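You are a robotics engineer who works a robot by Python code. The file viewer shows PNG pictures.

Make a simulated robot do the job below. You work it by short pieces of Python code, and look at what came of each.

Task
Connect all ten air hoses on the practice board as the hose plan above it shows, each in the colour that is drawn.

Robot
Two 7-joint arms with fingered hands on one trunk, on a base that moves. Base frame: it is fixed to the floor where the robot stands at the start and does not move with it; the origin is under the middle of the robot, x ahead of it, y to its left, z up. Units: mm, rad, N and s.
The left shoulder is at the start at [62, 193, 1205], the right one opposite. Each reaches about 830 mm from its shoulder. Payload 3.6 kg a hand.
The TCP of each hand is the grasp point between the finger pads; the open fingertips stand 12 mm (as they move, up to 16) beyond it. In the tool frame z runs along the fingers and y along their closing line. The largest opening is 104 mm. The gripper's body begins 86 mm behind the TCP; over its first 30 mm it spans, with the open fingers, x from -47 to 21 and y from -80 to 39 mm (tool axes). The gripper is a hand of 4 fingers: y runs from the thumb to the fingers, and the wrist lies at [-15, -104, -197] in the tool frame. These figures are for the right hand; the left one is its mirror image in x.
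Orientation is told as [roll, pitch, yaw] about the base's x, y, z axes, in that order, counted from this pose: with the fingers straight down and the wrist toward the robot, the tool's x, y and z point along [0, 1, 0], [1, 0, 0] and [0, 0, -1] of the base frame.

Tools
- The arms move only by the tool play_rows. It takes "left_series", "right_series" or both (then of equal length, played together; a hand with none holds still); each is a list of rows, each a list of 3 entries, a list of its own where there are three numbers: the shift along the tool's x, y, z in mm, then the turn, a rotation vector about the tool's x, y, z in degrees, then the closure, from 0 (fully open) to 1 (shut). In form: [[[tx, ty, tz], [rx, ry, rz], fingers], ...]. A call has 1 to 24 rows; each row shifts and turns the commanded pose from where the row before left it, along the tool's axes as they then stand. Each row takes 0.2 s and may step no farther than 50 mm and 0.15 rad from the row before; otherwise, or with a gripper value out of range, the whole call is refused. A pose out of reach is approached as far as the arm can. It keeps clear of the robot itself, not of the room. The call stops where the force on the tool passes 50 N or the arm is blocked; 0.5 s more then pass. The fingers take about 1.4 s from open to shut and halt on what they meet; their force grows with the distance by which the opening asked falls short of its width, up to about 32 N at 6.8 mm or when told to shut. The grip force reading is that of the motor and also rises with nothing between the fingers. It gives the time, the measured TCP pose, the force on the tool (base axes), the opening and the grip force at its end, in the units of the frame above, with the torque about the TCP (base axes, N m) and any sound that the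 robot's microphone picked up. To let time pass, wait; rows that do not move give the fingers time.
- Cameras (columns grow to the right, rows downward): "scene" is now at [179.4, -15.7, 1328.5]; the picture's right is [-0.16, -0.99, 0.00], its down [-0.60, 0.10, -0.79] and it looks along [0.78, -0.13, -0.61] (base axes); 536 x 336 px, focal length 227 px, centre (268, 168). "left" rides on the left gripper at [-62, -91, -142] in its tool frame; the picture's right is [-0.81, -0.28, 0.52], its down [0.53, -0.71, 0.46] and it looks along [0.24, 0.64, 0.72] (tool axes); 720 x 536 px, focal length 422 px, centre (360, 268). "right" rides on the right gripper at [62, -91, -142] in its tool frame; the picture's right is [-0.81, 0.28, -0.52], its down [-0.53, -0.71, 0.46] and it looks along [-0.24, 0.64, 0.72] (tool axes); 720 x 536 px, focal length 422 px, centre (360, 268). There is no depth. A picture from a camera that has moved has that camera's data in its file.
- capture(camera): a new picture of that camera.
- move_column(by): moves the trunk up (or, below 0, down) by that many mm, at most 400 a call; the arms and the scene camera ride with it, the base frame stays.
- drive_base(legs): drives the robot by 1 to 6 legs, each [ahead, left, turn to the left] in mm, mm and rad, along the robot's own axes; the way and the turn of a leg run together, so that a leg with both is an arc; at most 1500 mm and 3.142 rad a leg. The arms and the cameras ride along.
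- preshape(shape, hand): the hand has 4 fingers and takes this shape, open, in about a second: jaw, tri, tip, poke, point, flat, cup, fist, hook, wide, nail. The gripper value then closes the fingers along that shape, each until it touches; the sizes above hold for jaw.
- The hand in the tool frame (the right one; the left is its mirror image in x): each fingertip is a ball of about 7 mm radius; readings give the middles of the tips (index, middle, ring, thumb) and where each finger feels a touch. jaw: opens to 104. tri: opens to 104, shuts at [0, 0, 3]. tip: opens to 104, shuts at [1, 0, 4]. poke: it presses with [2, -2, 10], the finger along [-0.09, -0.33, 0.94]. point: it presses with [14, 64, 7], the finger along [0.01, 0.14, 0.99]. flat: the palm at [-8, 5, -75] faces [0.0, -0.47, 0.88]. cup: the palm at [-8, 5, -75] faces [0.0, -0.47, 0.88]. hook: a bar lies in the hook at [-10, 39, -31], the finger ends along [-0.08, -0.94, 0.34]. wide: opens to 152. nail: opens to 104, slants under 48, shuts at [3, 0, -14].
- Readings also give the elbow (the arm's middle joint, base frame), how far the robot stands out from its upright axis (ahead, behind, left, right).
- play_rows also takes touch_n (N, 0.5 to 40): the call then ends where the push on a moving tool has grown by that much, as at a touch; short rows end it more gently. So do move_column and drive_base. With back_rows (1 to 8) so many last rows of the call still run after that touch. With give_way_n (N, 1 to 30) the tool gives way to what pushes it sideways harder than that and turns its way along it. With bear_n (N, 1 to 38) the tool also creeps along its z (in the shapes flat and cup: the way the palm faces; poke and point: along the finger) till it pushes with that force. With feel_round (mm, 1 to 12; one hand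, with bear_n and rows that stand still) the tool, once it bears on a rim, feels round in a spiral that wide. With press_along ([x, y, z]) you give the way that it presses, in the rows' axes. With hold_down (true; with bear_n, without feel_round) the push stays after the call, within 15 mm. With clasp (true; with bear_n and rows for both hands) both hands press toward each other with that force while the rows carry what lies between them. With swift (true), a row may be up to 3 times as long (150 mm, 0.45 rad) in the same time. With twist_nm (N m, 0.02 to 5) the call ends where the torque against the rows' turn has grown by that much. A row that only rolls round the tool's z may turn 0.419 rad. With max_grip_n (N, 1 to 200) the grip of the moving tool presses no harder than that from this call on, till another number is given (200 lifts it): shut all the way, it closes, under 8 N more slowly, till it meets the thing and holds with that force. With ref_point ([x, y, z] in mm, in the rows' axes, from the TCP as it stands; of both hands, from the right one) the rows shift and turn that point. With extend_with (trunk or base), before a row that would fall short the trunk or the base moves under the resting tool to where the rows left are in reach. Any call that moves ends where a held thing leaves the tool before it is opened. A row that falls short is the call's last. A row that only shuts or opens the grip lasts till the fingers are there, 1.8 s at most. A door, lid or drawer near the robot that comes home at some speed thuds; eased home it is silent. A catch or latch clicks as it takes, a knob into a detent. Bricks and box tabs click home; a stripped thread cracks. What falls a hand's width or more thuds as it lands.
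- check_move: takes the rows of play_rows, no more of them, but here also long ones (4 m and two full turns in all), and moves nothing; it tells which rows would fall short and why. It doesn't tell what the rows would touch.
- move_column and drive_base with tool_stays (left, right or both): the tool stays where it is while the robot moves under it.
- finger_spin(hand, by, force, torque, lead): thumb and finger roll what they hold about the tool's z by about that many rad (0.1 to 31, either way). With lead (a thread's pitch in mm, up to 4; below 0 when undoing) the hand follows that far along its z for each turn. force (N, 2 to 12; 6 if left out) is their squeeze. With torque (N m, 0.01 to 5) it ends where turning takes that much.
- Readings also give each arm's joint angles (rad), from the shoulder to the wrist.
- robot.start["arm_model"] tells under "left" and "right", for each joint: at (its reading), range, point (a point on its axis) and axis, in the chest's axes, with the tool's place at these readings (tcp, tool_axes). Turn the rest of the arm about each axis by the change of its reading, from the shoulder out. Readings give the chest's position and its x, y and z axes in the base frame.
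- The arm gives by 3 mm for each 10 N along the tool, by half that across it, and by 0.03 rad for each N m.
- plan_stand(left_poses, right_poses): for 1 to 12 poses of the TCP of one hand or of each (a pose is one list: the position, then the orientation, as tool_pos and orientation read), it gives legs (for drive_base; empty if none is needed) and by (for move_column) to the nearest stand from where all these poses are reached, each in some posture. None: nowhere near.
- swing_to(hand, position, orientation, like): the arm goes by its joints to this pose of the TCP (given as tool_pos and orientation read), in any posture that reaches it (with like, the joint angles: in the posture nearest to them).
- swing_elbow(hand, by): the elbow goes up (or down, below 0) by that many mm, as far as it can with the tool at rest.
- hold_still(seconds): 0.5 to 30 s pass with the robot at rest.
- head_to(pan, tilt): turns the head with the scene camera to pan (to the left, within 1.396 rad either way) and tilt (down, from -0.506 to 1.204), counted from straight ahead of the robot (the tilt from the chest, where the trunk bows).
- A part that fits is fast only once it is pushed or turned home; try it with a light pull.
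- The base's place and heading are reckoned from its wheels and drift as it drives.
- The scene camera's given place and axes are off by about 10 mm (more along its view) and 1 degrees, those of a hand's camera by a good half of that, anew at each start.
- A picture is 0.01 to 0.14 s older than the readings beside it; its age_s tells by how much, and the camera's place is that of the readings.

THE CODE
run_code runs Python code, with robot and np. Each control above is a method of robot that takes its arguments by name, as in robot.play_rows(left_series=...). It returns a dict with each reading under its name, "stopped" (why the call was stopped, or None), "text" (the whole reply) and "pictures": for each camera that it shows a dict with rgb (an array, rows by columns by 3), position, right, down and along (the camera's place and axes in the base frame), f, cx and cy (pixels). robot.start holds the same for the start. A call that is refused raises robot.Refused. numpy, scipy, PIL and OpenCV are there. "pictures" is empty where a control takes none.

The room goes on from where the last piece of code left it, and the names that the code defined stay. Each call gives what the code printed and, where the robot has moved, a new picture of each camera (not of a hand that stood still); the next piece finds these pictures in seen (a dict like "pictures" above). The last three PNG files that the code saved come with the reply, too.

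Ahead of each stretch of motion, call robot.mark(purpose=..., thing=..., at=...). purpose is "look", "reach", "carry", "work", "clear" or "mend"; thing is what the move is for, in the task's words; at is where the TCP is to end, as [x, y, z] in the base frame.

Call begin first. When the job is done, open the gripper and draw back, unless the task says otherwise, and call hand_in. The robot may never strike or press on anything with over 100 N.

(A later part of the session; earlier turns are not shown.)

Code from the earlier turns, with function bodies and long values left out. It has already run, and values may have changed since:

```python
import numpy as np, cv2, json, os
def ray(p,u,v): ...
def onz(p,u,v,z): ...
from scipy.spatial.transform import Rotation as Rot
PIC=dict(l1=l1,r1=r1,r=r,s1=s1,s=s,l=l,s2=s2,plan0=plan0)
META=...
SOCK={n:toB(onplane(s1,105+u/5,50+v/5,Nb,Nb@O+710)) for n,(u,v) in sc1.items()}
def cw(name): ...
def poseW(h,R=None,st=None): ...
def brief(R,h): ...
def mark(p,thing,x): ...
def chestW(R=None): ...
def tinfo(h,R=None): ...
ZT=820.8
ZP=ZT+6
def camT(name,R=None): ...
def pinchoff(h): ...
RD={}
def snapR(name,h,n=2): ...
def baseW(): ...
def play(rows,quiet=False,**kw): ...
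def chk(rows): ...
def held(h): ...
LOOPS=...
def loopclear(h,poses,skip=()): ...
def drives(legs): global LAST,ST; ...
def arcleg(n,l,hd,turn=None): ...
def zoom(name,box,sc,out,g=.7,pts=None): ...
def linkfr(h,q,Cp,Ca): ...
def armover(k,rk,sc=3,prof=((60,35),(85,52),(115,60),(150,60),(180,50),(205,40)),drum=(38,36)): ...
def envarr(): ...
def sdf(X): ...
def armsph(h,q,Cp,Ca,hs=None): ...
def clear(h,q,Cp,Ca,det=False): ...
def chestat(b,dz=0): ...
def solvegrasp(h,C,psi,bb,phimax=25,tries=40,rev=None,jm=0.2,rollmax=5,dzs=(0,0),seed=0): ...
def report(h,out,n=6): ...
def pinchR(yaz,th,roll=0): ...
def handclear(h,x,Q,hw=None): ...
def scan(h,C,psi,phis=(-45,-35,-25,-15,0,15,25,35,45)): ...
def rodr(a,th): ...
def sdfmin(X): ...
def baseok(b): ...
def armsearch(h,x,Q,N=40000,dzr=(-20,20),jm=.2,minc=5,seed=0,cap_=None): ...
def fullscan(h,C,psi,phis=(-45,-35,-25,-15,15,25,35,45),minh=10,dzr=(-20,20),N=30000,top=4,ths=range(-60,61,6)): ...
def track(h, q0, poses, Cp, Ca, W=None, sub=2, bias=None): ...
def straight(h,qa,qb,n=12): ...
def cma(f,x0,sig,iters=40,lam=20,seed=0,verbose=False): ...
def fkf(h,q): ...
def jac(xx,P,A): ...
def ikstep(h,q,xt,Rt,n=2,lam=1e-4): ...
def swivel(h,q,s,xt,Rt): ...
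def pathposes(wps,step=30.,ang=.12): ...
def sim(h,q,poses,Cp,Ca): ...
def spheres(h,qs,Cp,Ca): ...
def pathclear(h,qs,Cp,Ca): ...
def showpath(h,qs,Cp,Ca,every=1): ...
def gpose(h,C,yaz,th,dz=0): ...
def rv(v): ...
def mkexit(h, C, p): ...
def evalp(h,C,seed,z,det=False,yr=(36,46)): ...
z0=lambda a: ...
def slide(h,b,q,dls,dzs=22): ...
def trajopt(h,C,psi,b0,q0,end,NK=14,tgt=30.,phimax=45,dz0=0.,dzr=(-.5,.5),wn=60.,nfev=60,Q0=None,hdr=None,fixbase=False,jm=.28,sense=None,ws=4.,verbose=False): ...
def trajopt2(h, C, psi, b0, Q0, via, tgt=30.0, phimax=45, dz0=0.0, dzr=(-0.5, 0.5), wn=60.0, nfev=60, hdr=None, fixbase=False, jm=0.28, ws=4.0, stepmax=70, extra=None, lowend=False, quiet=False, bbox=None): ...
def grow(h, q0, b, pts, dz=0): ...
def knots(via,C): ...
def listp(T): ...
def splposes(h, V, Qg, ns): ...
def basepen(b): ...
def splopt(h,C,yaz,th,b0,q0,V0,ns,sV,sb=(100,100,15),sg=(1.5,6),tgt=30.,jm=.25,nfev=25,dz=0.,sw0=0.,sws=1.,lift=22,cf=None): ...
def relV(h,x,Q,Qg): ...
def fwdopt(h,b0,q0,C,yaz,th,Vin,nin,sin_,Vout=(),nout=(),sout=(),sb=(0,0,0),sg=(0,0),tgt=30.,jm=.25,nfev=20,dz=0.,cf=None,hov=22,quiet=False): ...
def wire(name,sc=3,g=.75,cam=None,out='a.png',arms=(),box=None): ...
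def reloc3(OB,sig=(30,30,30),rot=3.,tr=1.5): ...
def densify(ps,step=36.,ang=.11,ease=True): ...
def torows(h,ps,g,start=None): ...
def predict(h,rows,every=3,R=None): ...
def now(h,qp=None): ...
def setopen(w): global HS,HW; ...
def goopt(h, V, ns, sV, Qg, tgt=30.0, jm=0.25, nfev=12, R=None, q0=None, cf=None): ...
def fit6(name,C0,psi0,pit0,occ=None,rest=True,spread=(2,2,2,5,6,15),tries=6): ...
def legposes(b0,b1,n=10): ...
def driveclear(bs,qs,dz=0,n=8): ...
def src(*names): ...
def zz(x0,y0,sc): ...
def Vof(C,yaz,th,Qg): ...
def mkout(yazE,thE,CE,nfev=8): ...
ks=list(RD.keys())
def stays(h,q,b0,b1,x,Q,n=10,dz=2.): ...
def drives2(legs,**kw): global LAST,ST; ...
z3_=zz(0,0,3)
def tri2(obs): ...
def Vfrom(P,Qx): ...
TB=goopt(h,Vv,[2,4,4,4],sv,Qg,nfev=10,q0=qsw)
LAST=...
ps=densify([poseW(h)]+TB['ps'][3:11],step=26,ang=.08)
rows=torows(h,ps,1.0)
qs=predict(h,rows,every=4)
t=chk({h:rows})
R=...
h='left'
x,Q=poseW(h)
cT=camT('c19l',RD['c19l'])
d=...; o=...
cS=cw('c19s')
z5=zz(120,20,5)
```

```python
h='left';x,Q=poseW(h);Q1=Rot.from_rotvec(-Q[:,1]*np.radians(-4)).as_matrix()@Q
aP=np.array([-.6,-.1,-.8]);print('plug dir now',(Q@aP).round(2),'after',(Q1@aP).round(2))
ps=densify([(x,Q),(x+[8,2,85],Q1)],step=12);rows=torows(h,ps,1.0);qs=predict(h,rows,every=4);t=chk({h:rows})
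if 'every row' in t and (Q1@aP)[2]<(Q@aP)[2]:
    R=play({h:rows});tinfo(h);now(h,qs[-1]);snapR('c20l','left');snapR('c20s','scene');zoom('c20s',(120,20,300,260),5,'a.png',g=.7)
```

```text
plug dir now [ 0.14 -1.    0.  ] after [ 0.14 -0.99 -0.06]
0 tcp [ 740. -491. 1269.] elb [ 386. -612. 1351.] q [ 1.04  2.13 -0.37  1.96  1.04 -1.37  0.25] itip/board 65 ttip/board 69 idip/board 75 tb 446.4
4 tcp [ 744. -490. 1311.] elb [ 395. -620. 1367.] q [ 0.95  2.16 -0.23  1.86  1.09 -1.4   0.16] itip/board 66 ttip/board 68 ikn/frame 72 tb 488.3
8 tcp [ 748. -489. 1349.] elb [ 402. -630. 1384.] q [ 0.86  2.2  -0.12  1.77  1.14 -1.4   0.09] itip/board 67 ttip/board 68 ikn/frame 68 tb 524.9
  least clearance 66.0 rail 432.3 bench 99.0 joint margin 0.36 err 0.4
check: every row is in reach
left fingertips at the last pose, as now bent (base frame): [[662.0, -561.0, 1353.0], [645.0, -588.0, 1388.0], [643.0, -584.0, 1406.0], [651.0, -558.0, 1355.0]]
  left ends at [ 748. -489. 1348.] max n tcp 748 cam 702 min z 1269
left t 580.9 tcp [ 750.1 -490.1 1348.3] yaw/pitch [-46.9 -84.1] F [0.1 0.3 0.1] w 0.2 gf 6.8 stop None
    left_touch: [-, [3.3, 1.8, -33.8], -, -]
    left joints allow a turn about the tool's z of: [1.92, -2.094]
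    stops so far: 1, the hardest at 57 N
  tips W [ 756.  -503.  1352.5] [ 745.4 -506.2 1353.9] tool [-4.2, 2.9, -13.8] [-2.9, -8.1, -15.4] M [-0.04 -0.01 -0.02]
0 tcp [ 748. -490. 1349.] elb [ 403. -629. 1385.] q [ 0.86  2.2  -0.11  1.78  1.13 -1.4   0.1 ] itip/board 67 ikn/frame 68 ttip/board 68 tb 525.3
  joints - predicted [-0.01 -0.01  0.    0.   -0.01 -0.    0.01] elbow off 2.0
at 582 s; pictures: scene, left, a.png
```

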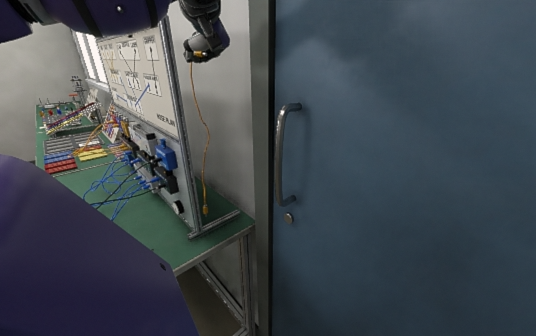

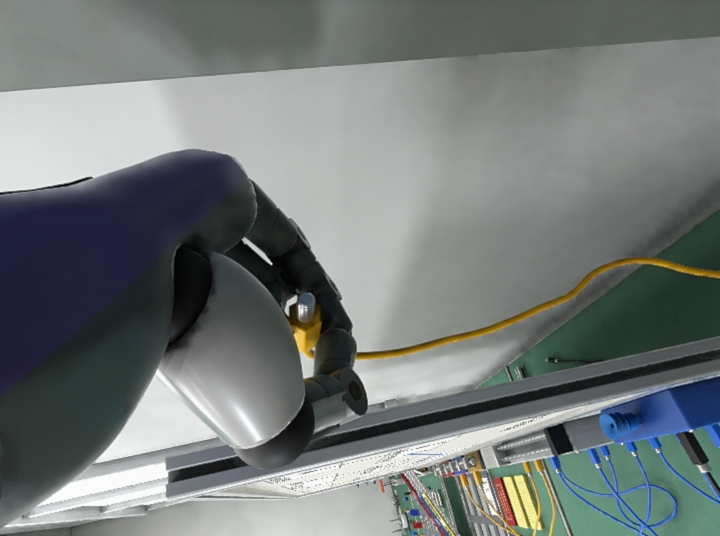

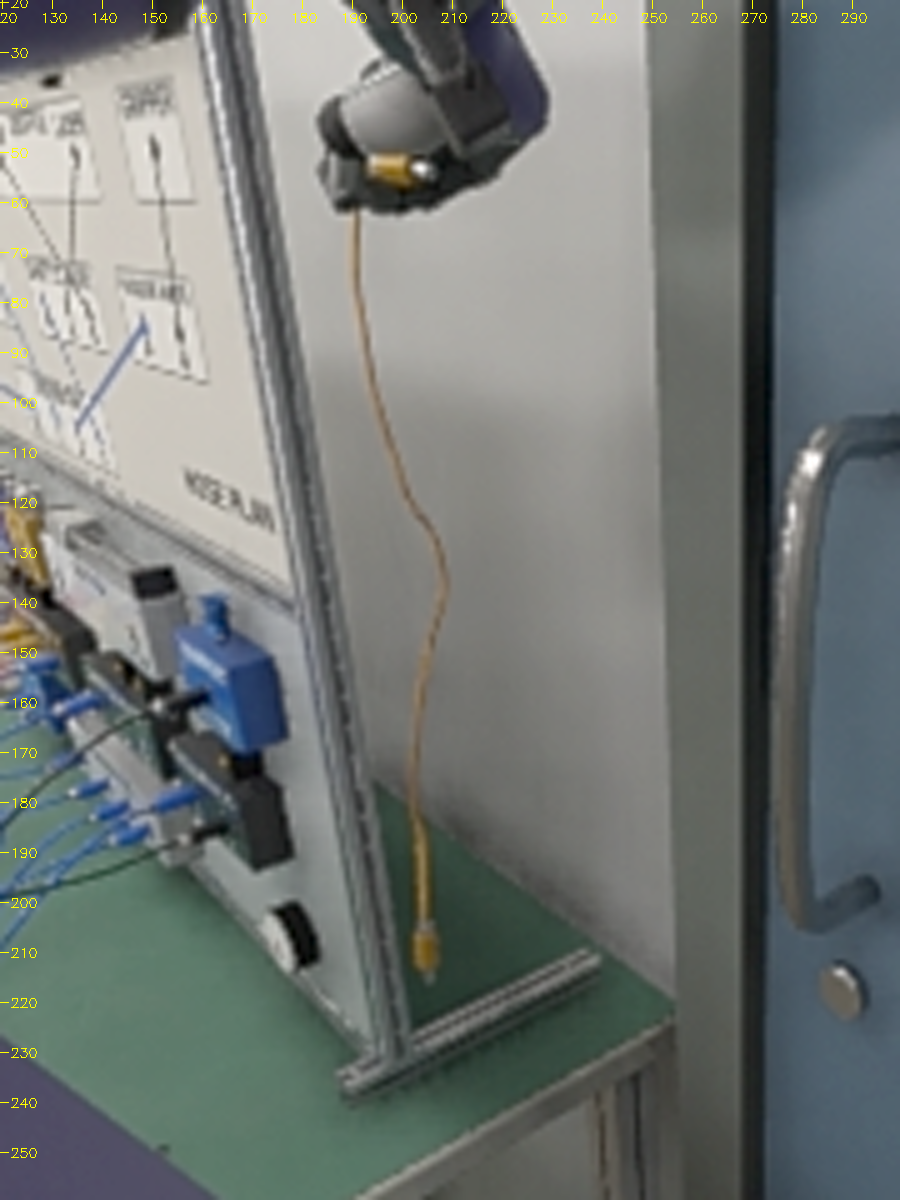

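```python
import matplotlib
print({k:v.round(0).tolist() for k,v in SOCK.items()})
for k,v in LOOPS.items(): print(k,np.array(v).round(0).tolist() if len(v)<14 else np.array(v)[::6].round(0).tolist())
print('bulge',tri2([('c20s',z5(446,575)),('c20l',np.array([630.,261]))]),'top',tri2([('c20s',z5(355,212)),('c20l',np.array([357.,355]))]))
o,d=ray(cw('c20s'),*z5(429,982));print([ (o+d*(n_-o[0])/d[0]).round(0).tolist() for n_ in(735,745,755)])
ks=[k for k in PIC if META[k][0]=='scene'];print(ks[-40:])
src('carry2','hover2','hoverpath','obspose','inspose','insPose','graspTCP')
```

```text
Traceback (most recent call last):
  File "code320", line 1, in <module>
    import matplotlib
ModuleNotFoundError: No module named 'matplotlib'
at 582 s; pictures: none, as the robot has not moved
```

```python
print({k:v.round(0).tolist() for k,v in SOCK.items()})
for k,v in LOOPS.items(): print(k,np.array(v).round(0).tolist() if len(v)<14 else np.array(v)[::6].round(0).tolist())
print('bulge',tri2([('c20s',z5(446,575)),('c20l',np.array([630.,261]))]),'top',tri2([('c20s',z5(355,212)),('c20l',np.array([357.,355]))]))
o,d=ray(cw('c20s'),*z5(429,982));print([ (o+d*(n_-o[0])/d[0]).round(0).tolist() for n_ in(735,745,755)])
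ks=[k for k in PIC if META[k][0]=='scene'];print(ks[-50:])
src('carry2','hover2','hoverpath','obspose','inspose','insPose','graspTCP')
```

```text
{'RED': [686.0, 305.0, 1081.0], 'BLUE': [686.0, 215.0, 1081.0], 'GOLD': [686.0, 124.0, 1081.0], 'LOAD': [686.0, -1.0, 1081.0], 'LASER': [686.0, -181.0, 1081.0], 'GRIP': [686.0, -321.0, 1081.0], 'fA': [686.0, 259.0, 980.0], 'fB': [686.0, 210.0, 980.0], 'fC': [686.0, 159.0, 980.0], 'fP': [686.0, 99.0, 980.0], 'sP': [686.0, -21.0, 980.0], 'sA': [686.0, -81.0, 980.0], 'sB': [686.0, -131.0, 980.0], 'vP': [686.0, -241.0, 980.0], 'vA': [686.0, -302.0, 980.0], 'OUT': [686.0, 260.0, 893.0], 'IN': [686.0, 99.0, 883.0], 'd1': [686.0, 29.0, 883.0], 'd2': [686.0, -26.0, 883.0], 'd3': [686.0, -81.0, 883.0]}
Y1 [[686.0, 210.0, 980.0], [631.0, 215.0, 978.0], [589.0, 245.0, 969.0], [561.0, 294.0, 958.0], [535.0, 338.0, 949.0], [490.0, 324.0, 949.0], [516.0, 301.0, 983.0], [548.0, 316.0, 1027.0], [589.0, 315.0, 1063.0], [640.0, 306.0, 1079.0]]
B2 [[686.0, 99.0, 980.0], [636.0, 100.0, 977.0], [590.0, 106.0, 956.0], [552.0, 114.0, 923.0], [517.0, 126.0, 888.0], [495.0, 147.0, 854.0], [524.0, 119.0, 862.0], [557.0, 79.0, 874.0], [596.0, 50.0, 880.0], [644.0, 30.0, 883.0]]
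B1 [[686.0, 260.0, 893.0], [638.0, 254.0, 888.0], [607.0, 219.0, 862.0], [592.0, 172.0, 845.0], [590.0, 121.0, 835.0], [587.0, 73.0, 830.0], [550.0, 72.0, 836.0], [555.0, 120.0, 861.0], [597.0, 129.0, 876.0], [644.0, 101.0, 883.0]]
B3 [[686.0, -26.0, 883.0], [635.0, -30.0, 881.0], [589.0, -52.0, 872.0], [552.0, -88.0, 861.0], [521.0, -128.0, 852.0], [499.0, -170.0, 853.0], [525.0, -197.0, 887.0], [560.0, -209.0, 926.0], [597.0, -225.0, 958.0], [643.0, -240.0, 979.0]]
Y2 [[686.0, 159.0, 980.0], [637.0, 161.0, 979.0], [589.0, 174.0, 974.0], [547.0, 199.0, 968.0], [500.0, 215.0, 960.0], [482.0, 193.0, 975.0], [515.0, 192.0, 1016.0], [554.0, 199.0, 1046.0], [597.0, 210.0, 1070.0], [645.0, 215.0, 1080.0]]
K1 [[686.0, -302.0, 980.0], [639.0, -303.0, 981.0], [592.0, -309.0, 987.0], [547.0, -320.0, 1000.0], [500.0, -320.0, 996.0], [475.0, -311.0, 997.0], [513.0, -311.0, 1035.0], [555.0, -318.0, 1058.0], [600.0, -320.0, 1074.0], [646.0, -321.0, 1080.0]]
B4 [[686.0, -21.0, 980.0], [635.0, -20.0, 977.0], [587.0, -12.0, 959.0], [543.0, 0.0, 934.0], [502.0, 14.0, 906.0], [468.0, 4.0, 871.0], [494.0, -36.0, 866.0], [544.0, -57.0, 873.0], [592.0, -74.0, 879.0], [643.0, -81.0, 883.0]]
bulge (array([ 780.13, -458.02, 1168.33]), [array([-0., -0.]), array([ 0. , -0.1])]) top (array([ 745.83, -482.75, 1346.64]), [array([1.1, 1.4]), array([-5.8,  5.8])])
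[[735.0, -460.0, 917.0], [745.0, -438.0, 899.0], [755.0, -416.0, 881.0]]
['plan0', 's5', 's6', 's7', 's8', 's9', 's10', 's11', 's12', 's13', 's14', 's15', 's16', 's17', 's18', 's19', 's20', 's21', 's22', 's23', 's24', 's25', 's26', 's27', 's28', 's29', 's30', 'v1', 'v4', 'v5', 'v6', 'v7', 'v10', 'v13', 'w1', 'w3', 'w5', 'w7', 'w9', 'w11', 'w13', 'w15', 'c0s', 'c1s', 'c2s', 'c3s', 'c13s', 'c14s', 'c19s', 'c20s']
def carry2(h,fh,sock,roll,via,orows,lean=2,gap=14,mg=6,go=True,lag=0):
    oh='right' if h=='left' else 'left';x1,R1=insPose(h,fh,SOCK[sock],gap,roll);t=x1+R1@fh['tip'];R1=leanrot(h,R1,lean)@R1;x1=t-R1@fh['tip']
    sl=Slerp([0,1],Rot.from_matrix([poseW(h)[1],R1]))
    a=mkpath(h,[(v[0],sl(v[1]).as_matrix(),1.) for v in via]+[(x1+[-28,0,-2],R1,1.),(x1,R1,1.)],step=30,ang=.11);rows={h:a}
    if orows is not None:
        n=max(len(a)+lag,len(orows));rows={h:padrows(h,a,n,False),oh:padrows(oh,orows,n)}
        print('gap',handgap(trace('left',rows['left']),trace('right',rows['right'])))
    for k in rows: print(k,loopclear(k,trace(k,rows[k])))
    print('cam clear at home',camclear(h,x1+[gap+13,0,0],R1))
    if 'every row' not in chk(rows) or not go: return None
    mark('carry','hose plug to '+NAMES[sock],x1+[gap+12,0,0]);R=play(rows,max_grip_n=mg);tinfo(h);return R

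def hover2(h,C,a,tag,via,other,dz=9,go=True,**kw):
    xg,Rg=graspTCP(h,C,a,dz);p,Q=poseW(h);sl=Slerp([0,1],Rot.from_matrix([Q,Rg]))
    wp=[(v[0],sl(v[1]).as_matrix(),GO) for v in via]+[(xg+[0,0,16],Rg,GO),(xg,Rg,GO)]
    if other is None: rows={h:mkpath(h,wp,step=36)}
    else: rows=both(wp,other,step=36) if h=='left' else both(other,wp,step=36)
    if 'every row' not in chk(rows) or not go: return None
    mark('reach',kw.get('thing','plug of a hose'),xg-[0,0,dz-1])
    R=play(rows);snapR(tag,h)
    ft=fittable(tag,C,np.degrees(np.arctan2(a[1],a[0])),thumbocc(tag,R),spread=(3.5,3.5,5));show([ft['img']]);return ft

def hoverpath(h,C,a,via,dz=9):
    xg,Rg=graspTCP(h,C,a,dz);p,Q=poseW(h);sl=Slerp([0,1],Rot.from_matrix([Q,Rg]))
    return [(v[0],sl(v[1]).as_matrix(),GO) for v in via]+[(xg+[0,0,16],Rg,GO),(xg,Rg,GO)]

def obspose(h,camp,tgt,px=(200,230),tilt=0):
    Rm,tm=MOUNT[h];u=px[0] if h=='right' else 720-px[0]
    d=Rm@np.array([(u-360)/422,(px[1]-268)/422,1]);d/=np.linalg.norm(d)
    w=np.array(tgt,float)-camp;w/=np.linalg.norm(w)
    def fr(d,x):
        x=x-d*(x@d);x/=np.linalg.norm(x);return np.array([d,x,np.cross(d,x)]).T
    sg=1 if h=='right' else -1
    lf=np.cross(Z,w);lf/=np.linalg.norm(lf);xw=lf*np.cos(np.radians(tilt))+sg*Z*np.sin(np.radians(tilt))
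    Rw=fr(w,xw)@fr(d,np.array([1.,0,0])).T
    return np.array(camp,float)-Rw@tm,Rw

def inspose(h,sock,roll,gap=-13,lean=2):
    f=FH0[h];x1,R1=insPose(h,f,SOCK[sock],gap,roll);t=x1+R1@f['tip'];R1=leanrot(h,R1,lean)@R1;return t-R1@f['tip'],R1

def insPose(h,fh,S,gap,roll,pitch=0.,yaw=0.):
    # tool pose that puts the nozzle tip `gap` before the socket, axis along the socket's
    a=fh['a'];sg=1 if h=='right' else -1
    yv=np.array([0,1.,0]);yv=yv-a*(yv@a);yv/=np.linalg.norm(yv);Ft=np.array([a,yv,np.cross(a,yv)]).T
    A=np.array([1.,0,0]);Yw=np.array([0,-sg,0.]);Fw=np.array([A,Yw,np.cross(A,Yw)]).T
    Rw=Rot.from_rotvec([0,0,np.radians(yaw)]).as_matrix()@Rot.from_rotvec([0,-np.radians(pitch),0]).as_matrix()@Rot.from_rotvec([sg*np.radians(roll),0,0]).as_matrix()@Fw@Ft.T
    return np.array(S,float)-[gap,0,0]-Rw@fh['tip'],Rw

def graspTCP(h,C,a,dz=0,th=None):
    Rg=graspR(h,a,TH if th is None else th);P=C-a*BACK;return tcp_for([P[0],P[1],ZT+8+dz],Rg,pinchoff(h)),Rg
at 582 s; pictures: none, as the robot has not moved
```

```python
b=baseW();b1=np.array([-15,b[1]-10,b[2]])
qLn=np.array(LAST['left_joint angles']);qR=np.array(LAST['right_joint angles'])
driveclear([b,b1,[50,-490,0]],{'left':qLn,'right':qR},n=8)
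mark('carry','yellow hose round the post to the front of the bench',np.array([394,124,1348.]))
R=drives([arcleg(*b1)]);brief(R,'left');snapR('c21l','left');snapR('c21s','scene');wire('c21s',sc=3,out='a.png')
```

```text
[  -15. -1083.    -7.] 66 l:ikn/frame | 64 l:itip/board | 64 l:rpip/board | 81 l:rpip/board | 99 l:itip/bench | 99 l:itip/bench | 99 l:itip/bench | 99 l:itip/bench | 99 l:itip/bench | 
[  50 -490    0] 99 l:itip/bench | 99 l:itip/bench | 99 l:itip/bench | 99 l:itip/bench | 99 l:itip/bench | 99 l:itip/bench | 99 l:itip/bench | 99 l:itip/bench | 99 l:itip/bench | 
drive None [  -14.  -1079.7    -6.9]
left t 584.5 tcp [ 395.1 -499.7 1348.2] yaw/pitch [-45.9 -84. ] F [0.  0.  0.1] w 0.2 gf 6.2 stop None
    left_touch: [-, [2.7, 2.9, -34.0], -, -]
    stops so far: 1, the hardest at 57 N
at 585 s; pictures: scene, right, left, a.png
```

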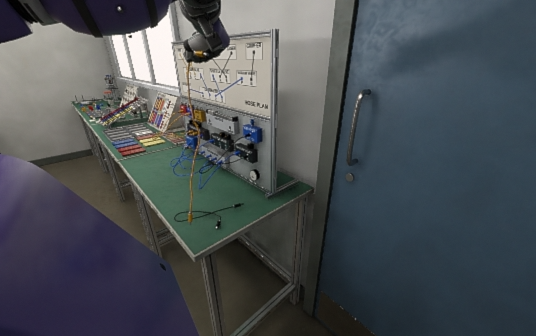

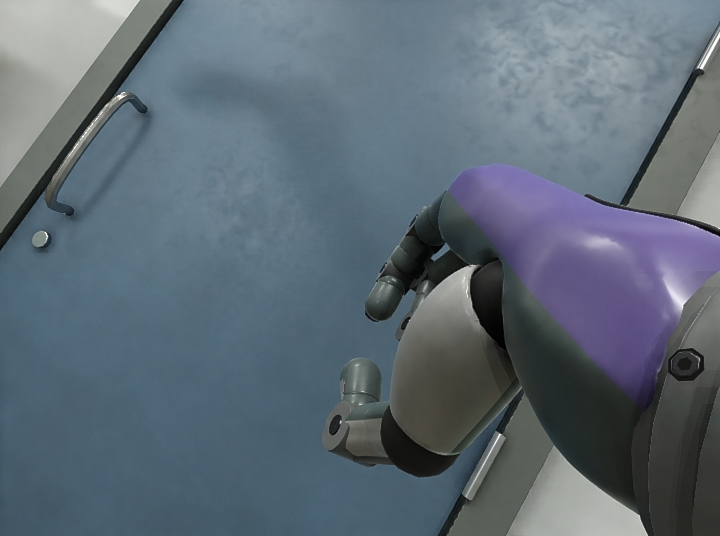

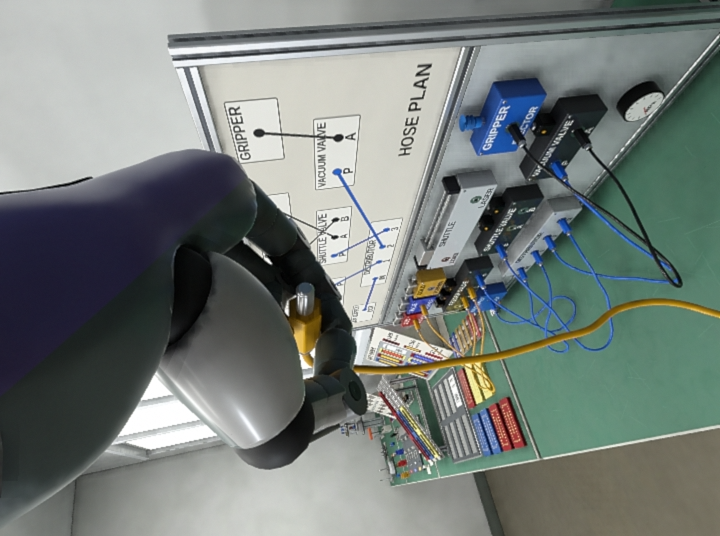

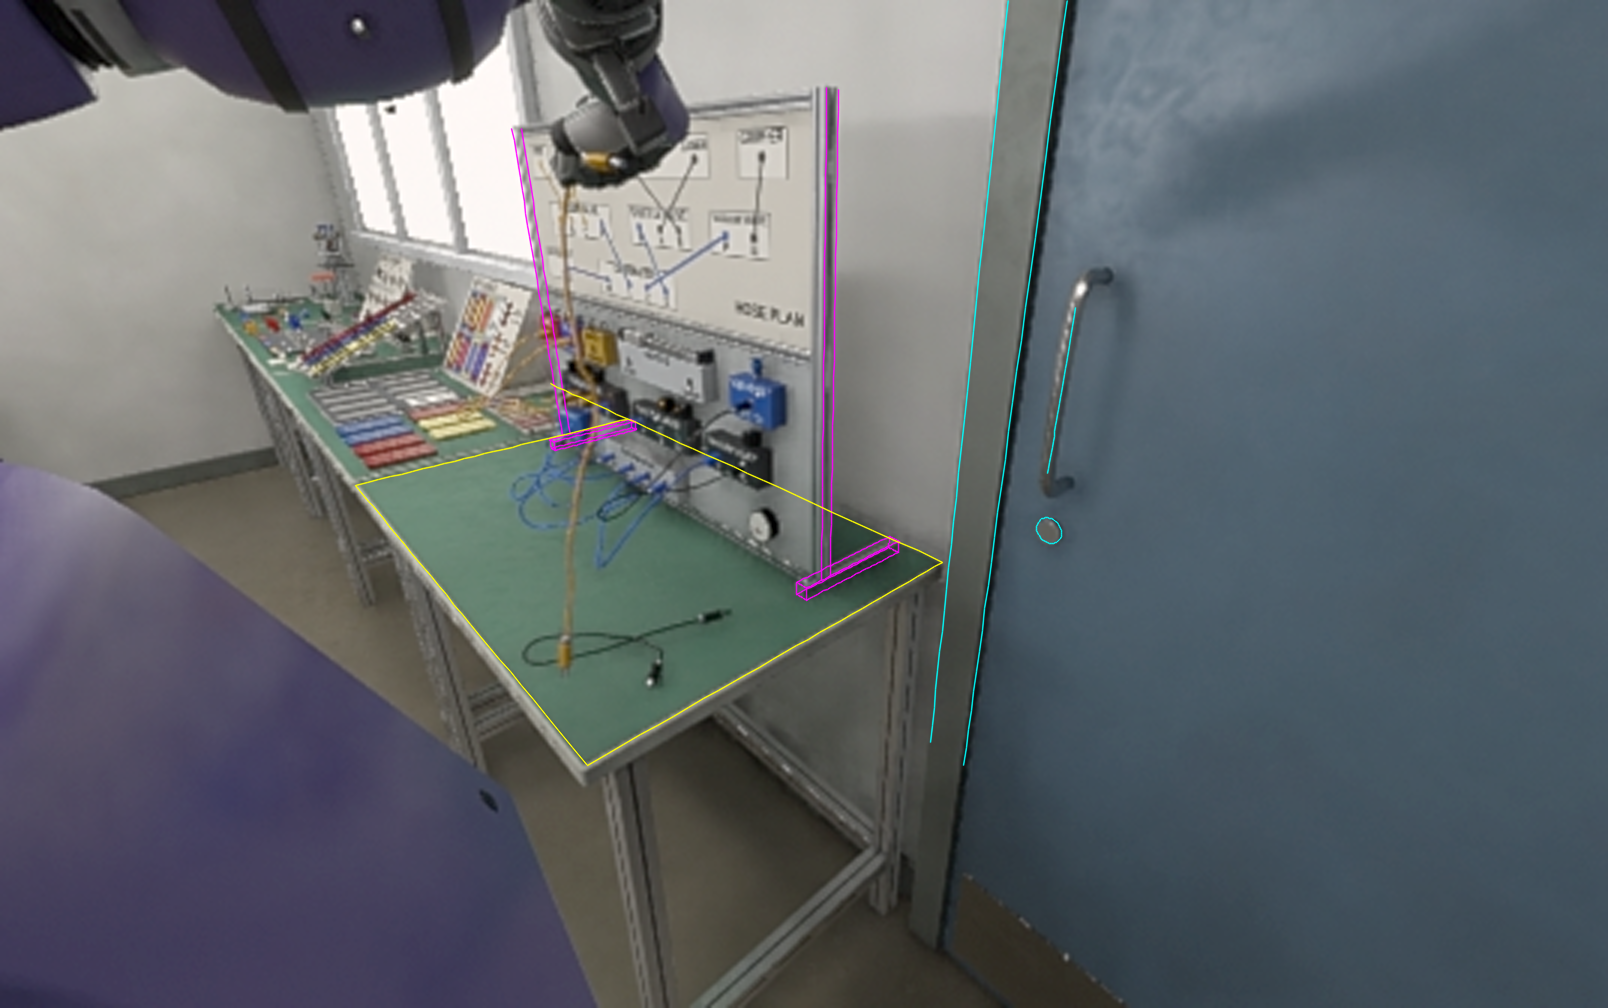

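```python
h='left';b2=np.array([40,-420,0.]);cf2=chestat(b2,2.);qLn=np.array(LAST['left_joint angles']);x,Q,_,_=linkfr(h,qLn,*cf2);print(x+Q@pinchoff(h))
def tiltQ(Q,d): return Rot.from_rotvec(Q[:,1]*np.radians(d)).as_matrix()@Q
def layposes(x,Q):
    W=[([360,192,1275],0),([358,270,1190],0),([365,370,1085],0),([405,375,1030],0),([412,295,940],-3),([416,235,872],-6),([416,222,846],-8)]
    return densify([(x,Q)]+[(np.array(p,float)-tiltQ(Q,d)@pinchoff(h),tiltQ(Q,d)) for p,d in W],step=24)
ps=layposes(x,Q);qs,er=sim(h,qLn,ps,*cf2);showpath(h,qs,*cf2,4);print(er,loopclear(h,ps),(tiltQ(Q,-8)@aP).round(2))
```

```text
[ 385.43  192.87 1350.84]
0 tcp [ 377.  206. 1333.] elb [  49.   29. 1376.] q [ 0.91  2.18 -0.16  1.82  1.1  -1.41  0.12] itip/bench 99 mtip/bench 99 rtip/bench 99 tb 509.4
4 tcp [ 356.  211. 1250.] elb [  20.   42. 1341.] q [ 1.15  2.14 -0.52  2.05  0.93 -1.36  0.28] itip/bench 99 mtip/bench 99 ikn/bench 99 tb 425.8
8 tcp [ 354.  285. 1183.] elb [  22.   53. 1319.] q [ 1.21  2.09 -0.83  1.9   0.77 -1.11  0.32] ipip/loopY 95 idip/loopY 98 ikn/bench 99 tb 358.8
12 tcp [ 357.  361. 1116.] elb [  47.   69. 1288.] q [ 1.19  1.97 -1.02  1.63  0.64 -0.87  0.35] ipip/loopY 46 ikn/loopY 51 mpip/loopY 56 tb 292.4
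16 tcp [ 389.  387. 1044.] elb [  90.   83. 1241.] q [ 1.18  1.76 -1.09  1.42  0.49 -0.79  0.43] back1/loopY 7 ikn/loopY 7 ipip/loopY 9 tb 220.6
20 tcp [406. 352. 973.] elb [ 110.   84. 1217.] q [ 1.13  1.67 -1.17  1.46  0.34 -0.85  0.67] back1/loopY -9 ikn/loopY -9 ipip/loopY -8 tb 149.7
24 tcp [411. 280. 905.] elb [ 122.   84. 1196.] q [ 1.08  1.6  -1.25  1.63  0.21 -1.01  0.92] back1/loopY -13 ikn/loopY -13 ipip/loopY -12 tb 82.0
28 tcp [413. 234. 839.] elb [ 140.   80. 1165.] q [ 1.02  1.48 -1.31  1.64  0.13 -1.07  1.09] back1/loopY -6 rkn/loopY -5 back2/loopY -3 tb 16.9
2.835694615499618 {'Y1': (19, 22), 'B2': (37, 28), 'B1': (97, 28), 'B3': (206, 28), 'Y2': (8, 24), 'K1': (347, 28), 'B4': (87, 28)} [ 0.25 -0.97  0.07]
at 585 s; pictures: none, as the robot has not moved
```

```python
def layposes(x,Q):
    W=[([428,192,1275],0),([422,270,1190],0),([388,362,1085],0),([364,368,1030],0),([360,295,940],-3),([362,235,872],-6),([363,222,846],-8)]
    return densify([(x,Q)]+[(np.array(p,float)-tiltQ(Q,d)@pinchoff(h),tiltQ(Q,d)) for p,d in W],step=24)
ps=layposes(x,Q);qs,er=sim(h,qLn,ps,*cf2);showpath(h,qs,*cf2,4);print(er,loopclear(h,ps))
b2=np.array([48,-420,0.]);qR=np.array(LAST['right_joint angles']);driveclear([baseW(),b2],{'left':qLn,'right':qR},n=8)
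R=drives([arcleg(*b2)]);brief(R,'left');snapR('c22l','left');snapR('c22s','scene');wire('c22s',sc=3,out='a.png')
```

```text
0 tcp [ 390.  206. 1334.] elb [  62.   28. 1381.] q [ 0.83  2.18 -0.11  1.79  1.1  -1.4   0.13] itip/bench 99 mtip/bench 99 rtip/bench 99 tb 510.3
4 tcp [ 424.  210. 1253.] elb [  88.   45. 1358.] q [ 0.72  2.09 -0.18  1.86  0.94 -1.36  0.33] itip/bench 99 mtip/bench 99 rtip/bench 99 tb 429.6
8 tcp [ 418.  283. 1184.] elb [  84.   63. 1320.] q [ 0.83  1.98 -0.47  1.74  0.78 -1.15  0.34] idip/loopY 74 itip/loopY 75 ipip/loopY 82 tb 360.2
12 tcp [ 399.  355. 1116.] elb [  86.   72. 1295.] q [ 0.87  1.91 -0.73  1.55  0.67 -0.89  0.4 ] ipip/loopY 15 idip/loopY 20 ikn/loopY 28 tb 292.4
16 tcp [ 363.  381. 1036.] elb [  84.   76. 1278.] q [ 0.91  1.88 -1.02  1.51  0.45 -0.73  0.69] back1/loopY 32 ikn/loopY 33 ipip/loopY 34 tb 211.8
20 tcp [357. 334. 959.] elb [  89.   80. 1256.] q [ 0.92  1.82 -1.18  1.65  0.24 -0.84  0.97] back1/loopY 39 ikn/loopY 40 ipip/loopY 41 tb 136.1
24 tcp [358. 265. 889.] elb [ 104.   84. 1225.] q [ 0.9   1.71 -1.27  1.78  0.11 -1.02  1.16] back1/loopY 39 ikn/loopY 39 ipip/loopY 40 tb 66.1
27 tcp [360. 234. 839.] elb [ 118.   84. 1194.] q [ 0.87  1.6  -1.3   1.77  0.05 -1.07  1.26] back1/loopY 39 cam/bench 43 ikn/loopY 43 tb 16.9
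1.423146029782364 {'Y1': (67, 21), 'B2': (78, 27), 'B1': (143, 27), 'B3': (249, 27), 'Y2': (57, 23), 'K1': (366, 27), 'B4': (137, 27)}
[  48. -420.    0.] 99 l:itip/bench | 99 l:itip/bench | 99 l:itip/bench | 99 l:itip/bench | 99 l:itip/bench | 99 l:itip/bench | 99 l:itip/bench | 99 l:itip/bench | 99 l:itip/bench | 
drive None [  46.4 -413.4    0.2]
left t 595.9 tcp [ 379.4  214.9 1349.2] yaw/pitch [-40.4 -84. ] F [-0.2 -0.4 -0.7] w 0.2 gf 6.9 stop None
    left_touch: [-, [3.2, 1.8, -33.8], -, -]
    stops so far: 1, the hardest at 57 N
at 597 s; pictures: scene, right, left, a.png
```

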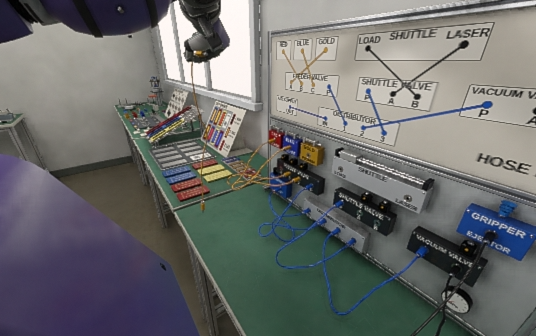

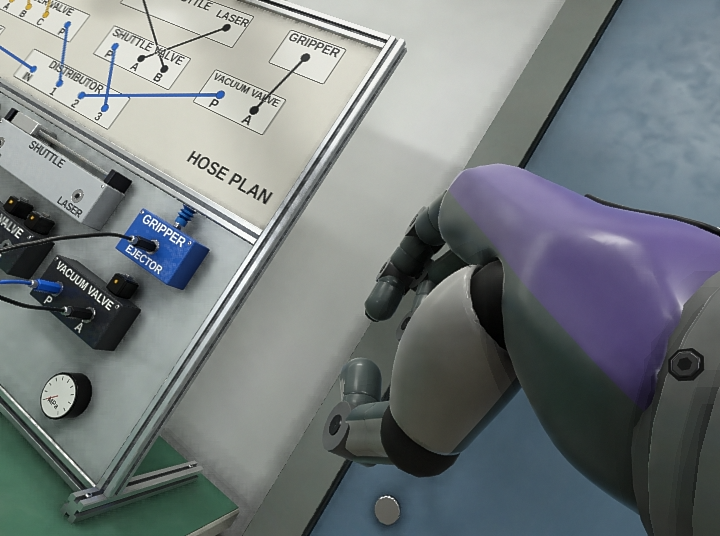

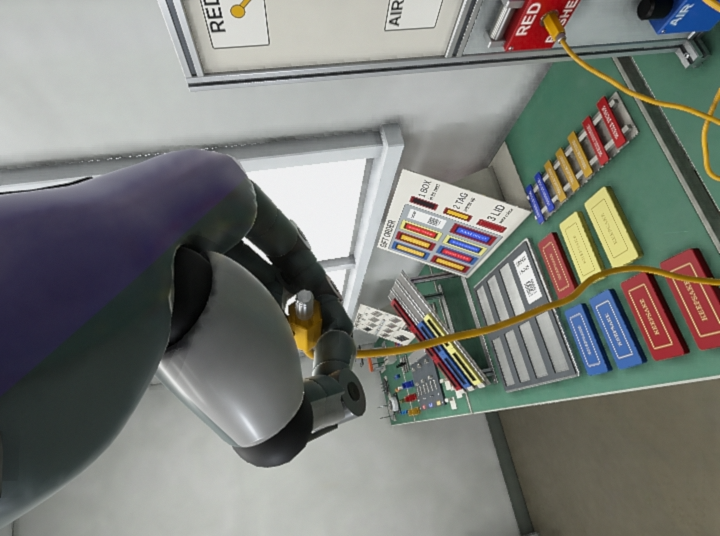

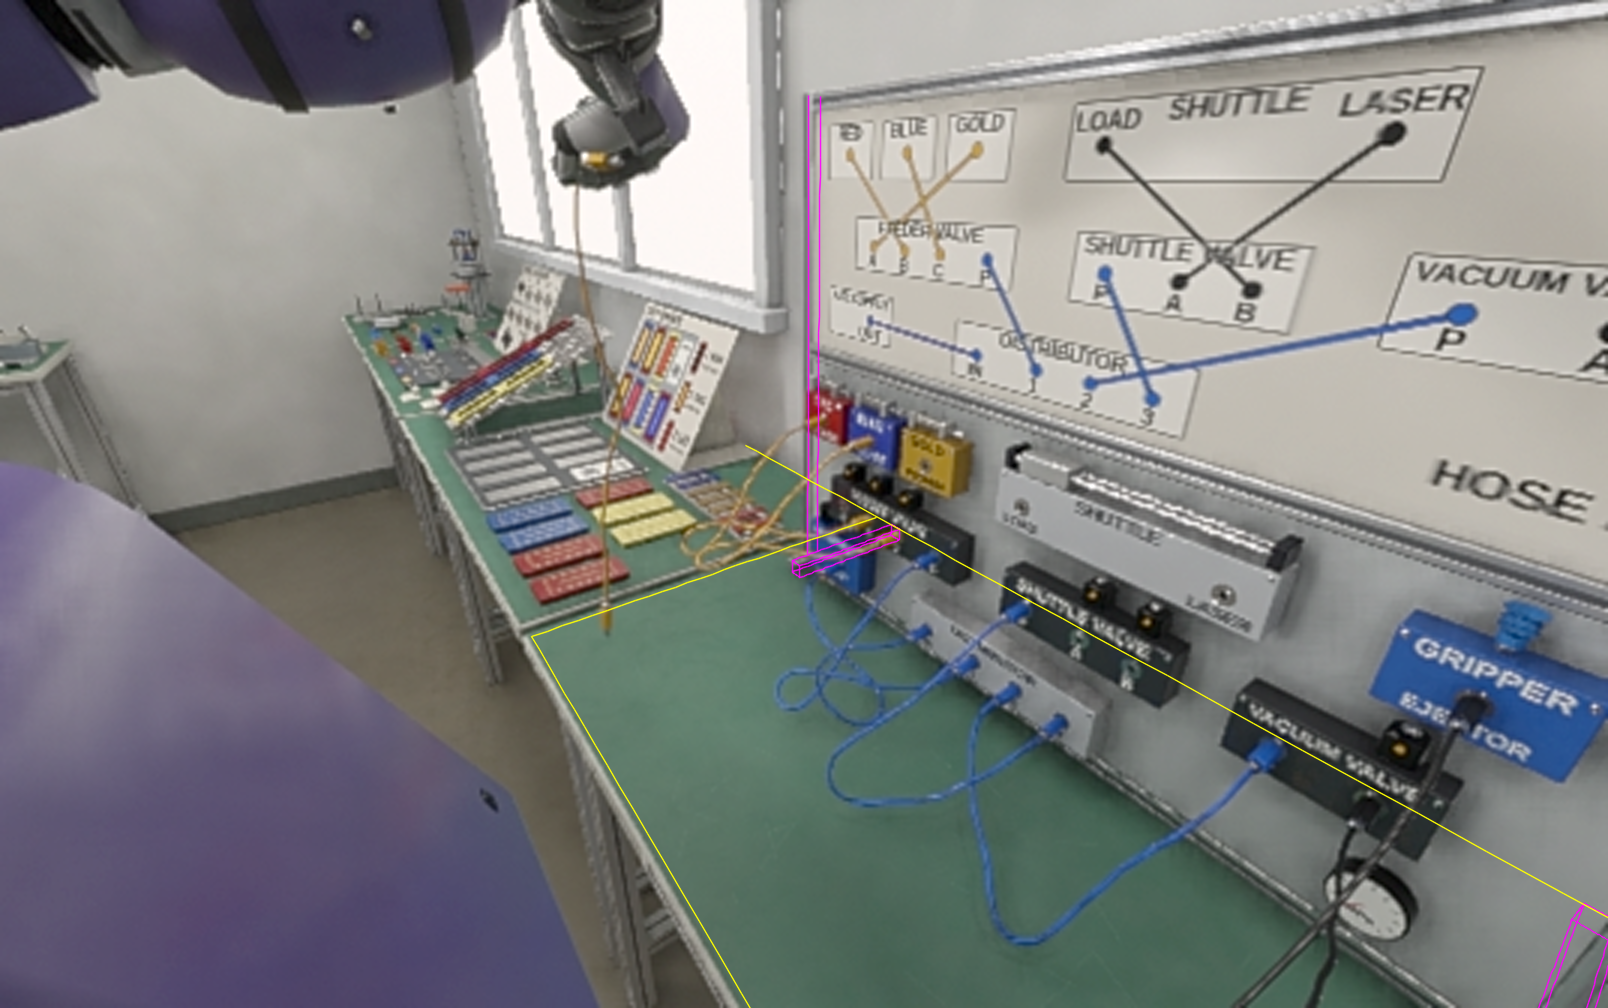

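```python
OB=[('c22s',z3_(926,467),'GOLD'),('c22s',z3_(1021,509),'LOAD'),('c22s',z3_(1224,597),'LASER'),('c22s',z3_(1078,640),'sA'),('c22s',z3_(1129,670),'sB'),('c22s',z3_(530,636),('nb',459,ZT)),('c22s',z3_(748,1003),('nb',None,ZT))]
CC=reloc3(OB);h='left';x,Q=poseW(h);print(x+Q@pinchoff(h))
o,d=ray(cw('c22s'),*z3_(607,634));print([ (o+d*(l_-o[1])/d[1]).round(0).tolist() for l_ in(215,235,255)])
ps=layposes(x,Q);rows=torows(h,ps,1.0);qs=predict(h,rows,every=4);t=chk({h:rows});print(loopclear(h,ps),len(rows))
```

```text
base [  46.4 -413.4    0.2] -> [  46.8 -426.8    0.2] resid [0.6 0.8 1.5 0.8 1.2 0.8 1.5] cam [ 1.6 -1.6 -0.1  0.  -0.   2.6]
[ 382.9   188.74 1354.86]
[[349.0, 215.0, 950.0], [355.0, 235.0, 936.0], [361.0, 255.0, 921.0]]
0 tcp [ 388.  202. 1338.] elb [  59.   22. 1383.] q [ 0.83  2.18 -0.11  1.78  1.1  -1.4   0.13] itip/bench 99 mpip/bench 99 rtip/bench 99 tb 514.4
4 tcp [ 424.  207. 1259.] elb [  88.   39. 1361.] q [ 0.71  2.09 -0.17  1.84  0.94 -1.35  0.32] itip/bench 99 mtip/bench 99 rtip/bench 99 tb 435.4
8 tcp [ 419.  276. 1192.] elb [  85.   57. 1323.] q [ 0.81  1.98 -0.44  1.74  0.78 -1.16  0.33] idip/loopY 82 itip/loopY 82 ipip/loopY 90 tb 367.7
12 tcp [ 403.  346. 1126.] elb [  87.   66. 1297.] q [ 0.85  1.91 -0.69  1.55  0.68 -0.91  0.39] idip/loopY 24 ipip/loopY 24 itip/loopY 37 tb 301.8
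16 tcp [ 370.  379. 1051.] elb [  86.   70. 1280.] q [ 0.88  1.87 -0.96  1.48  0.49 -0.73  0.62] back1/loopY 26 ikn/loopY 26 ipip/loopY 28 tb 226.7
20 tcp [357. 349. 974.] elb [  90.   75. 1259.] q [ 0.9   1.82 -1.14  1.57  0.27 -0.78  0.92] back1/loopY 39 ikn/loopY 39 ipip/loopY 40 tb 149.9
24 tcp [357. 280. 904.] elb [ 100.   78. 1233.] q [ 0.89  1.73 -1.24  1.74  0.13 -0.97  1.13] back1/loopY 40 ikn/loopY 40 ipip/loopY 41 tb 81.4
28 tcp [360. 234. 839.] elb [ 117.   78. 1194.] q [ 0.85  1.6  -1.29  1.75  0.04 -1.05  1.27] back1/loopY 39 cam/bench 43 ikn/loopY 43 tb 16.7
  least clearance 9.0 rail 299.7 bench 43.3 joint margin 0.38 err 1.5
check: every row is in reach
left fingertips at the last pose, as now bent (base frame): [[753.0, 267.0, 843.0], [740.0, 246.0, 881.0], [739.0, 252.0, 898.0], [744.0, 270.0, 846.0]]
  left ends at [360. 234. 839.] max n tcp 424 cam 402 min z 839
{'Y1': (68, 22), 'B2': (78, 28), 'B1': (143, 28), 'B3': (248, 28), 'Y2': (56, 24), 'K1': (365, 28), 'B4': (136, 28)} 29
at 601 s; pictures: scene
```

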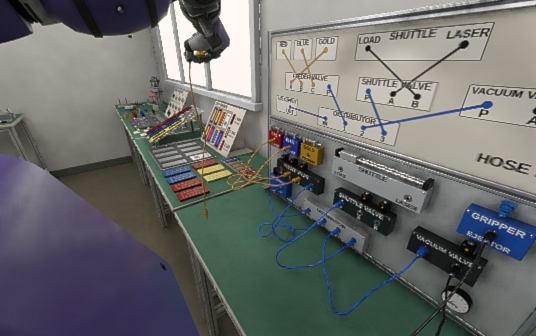

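```python
def layposes(x,Q):
    W=[([428,192,1255],0),([422,268,1170],0),([390,355,1070],0),([366,360,1020],0),([362,292,935],-3),([364,235,872],-6),([365,222,846],-8)]
    return densify([(x,Q)]+[(np.array(p,float)-tiltQ(Q,d)@pinchoff(h),tiltQ(Q,d)) for p,d in W],step=22)
h='left';x,Q=poseW(h);ps=layposes(x,Q);rows=torows(h,ps,1.0);qs=predict(h,rows,every=0);print(loopclear(h,ps),len(rows))
mark('carry','yellow hose down onto the bench front',ps[-1][0]);k=[i for i,p in enumerate(ps) if p[0][2]<1110][0]
R=play({h:rows[:k]});snapR('c23s','scene');zoom('c23s',(130,100,300,300),5,'a.png',g=.8);rest=rows[k:]
```

```text
least clearance 2.6 rail 297.2 bench 43.2 joint margin 0.38 err 1.3
{'Y1': (65, 23), 'B2': (76, 30), 'B1': (141, 30), 'B3': (246, 30), 'Y2': (54, 26), 'K1': (364, 30), 'B4': (134, 30)} 31
left t 604.3 tcp [ 408.8  329.9 1117.4] yaw/pitch [-40.4 -84. ] F [0.2 0.5 0. ] w 0.2 gf 4.2 stop None
    left_touch: [-, [3.7, 4.1, -31.3], -, -]
    left joints allow a turn about the tool's z of: [1.745, -2.443]
    stops so far: 1, the hardest at 57 N
at 605 s; pictures: scene, left, a.png
```

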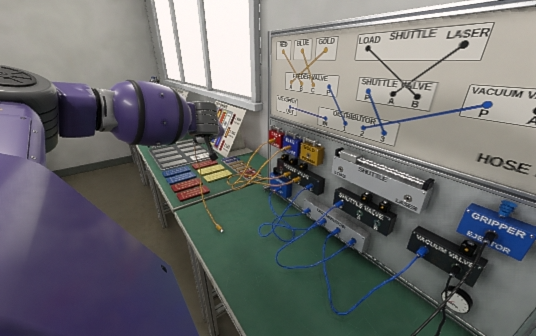

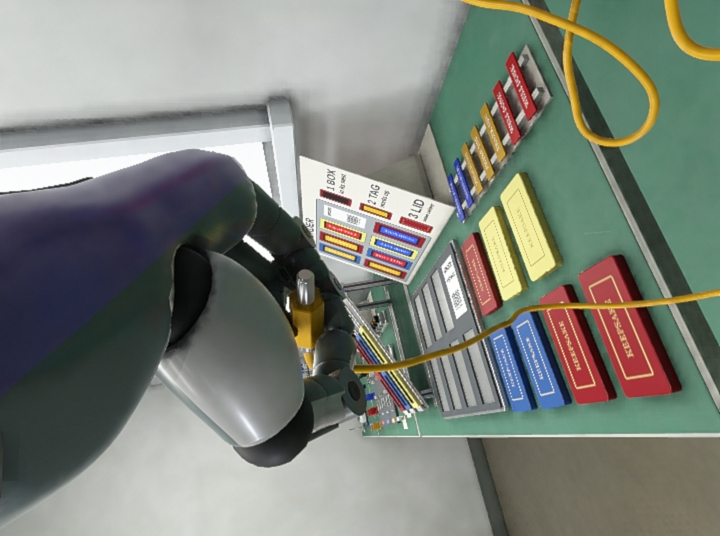

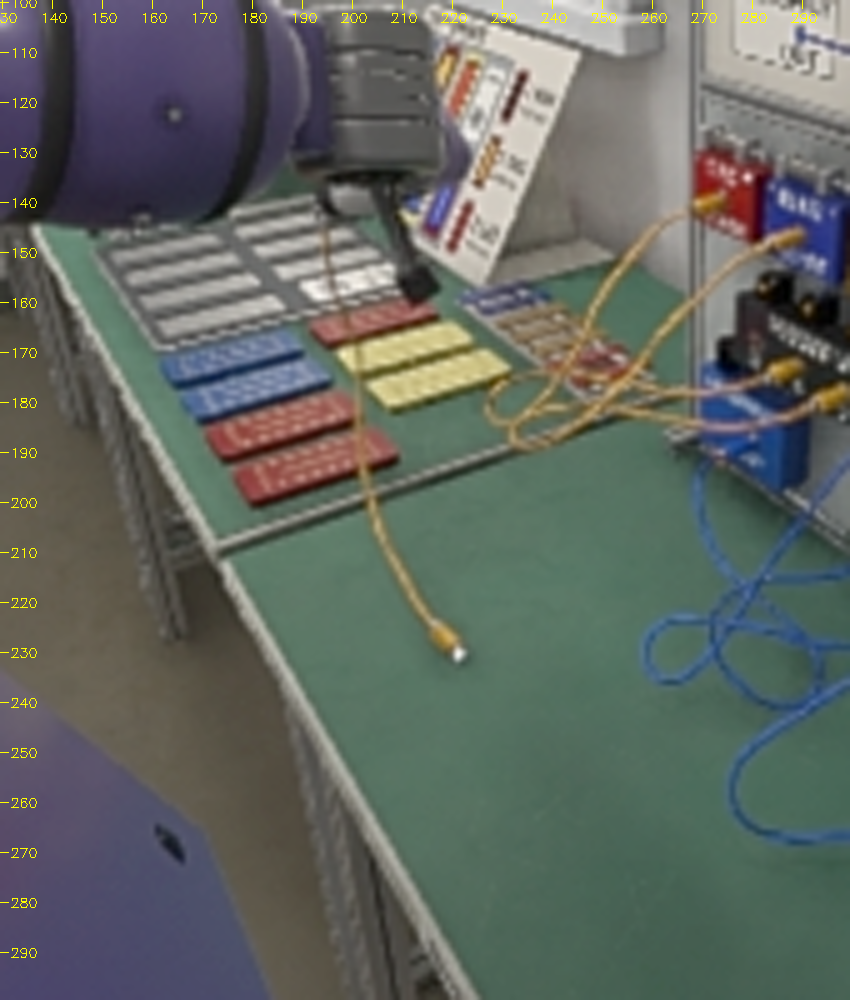

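```python
h='left';print(onz(cw('c23s'),219.5,227.3,ZP).round(0))
R=play({h:rest});tinfo(h);snapR('c24s','scene');snapR('c24l','left');zoom('c24s',(130,100,300,300),5,'a.png',g=.8)
```

```text
[413. 258. 827.]
left t 610.3 tcp [362.1 232.9 836.5] yaw/pitch [-56.1 -76.5] F [ 1.2  0.2 -0.5] w 0.2 gf 4.1 stop None
    left joints allow a turn about the tool's z of: [3.491, -2.793]
    stops so far: 1, the hardest at 57 N
  tips W [369.5 220.6 842.1] [359.1 217.9 844.2] tool [-5.2, 2.8, -14.2] [-2.4, -7.8, -15.1] M [-0.04 -0.04  0.01]
at 610 s; pictures: scene, left, a.png
```

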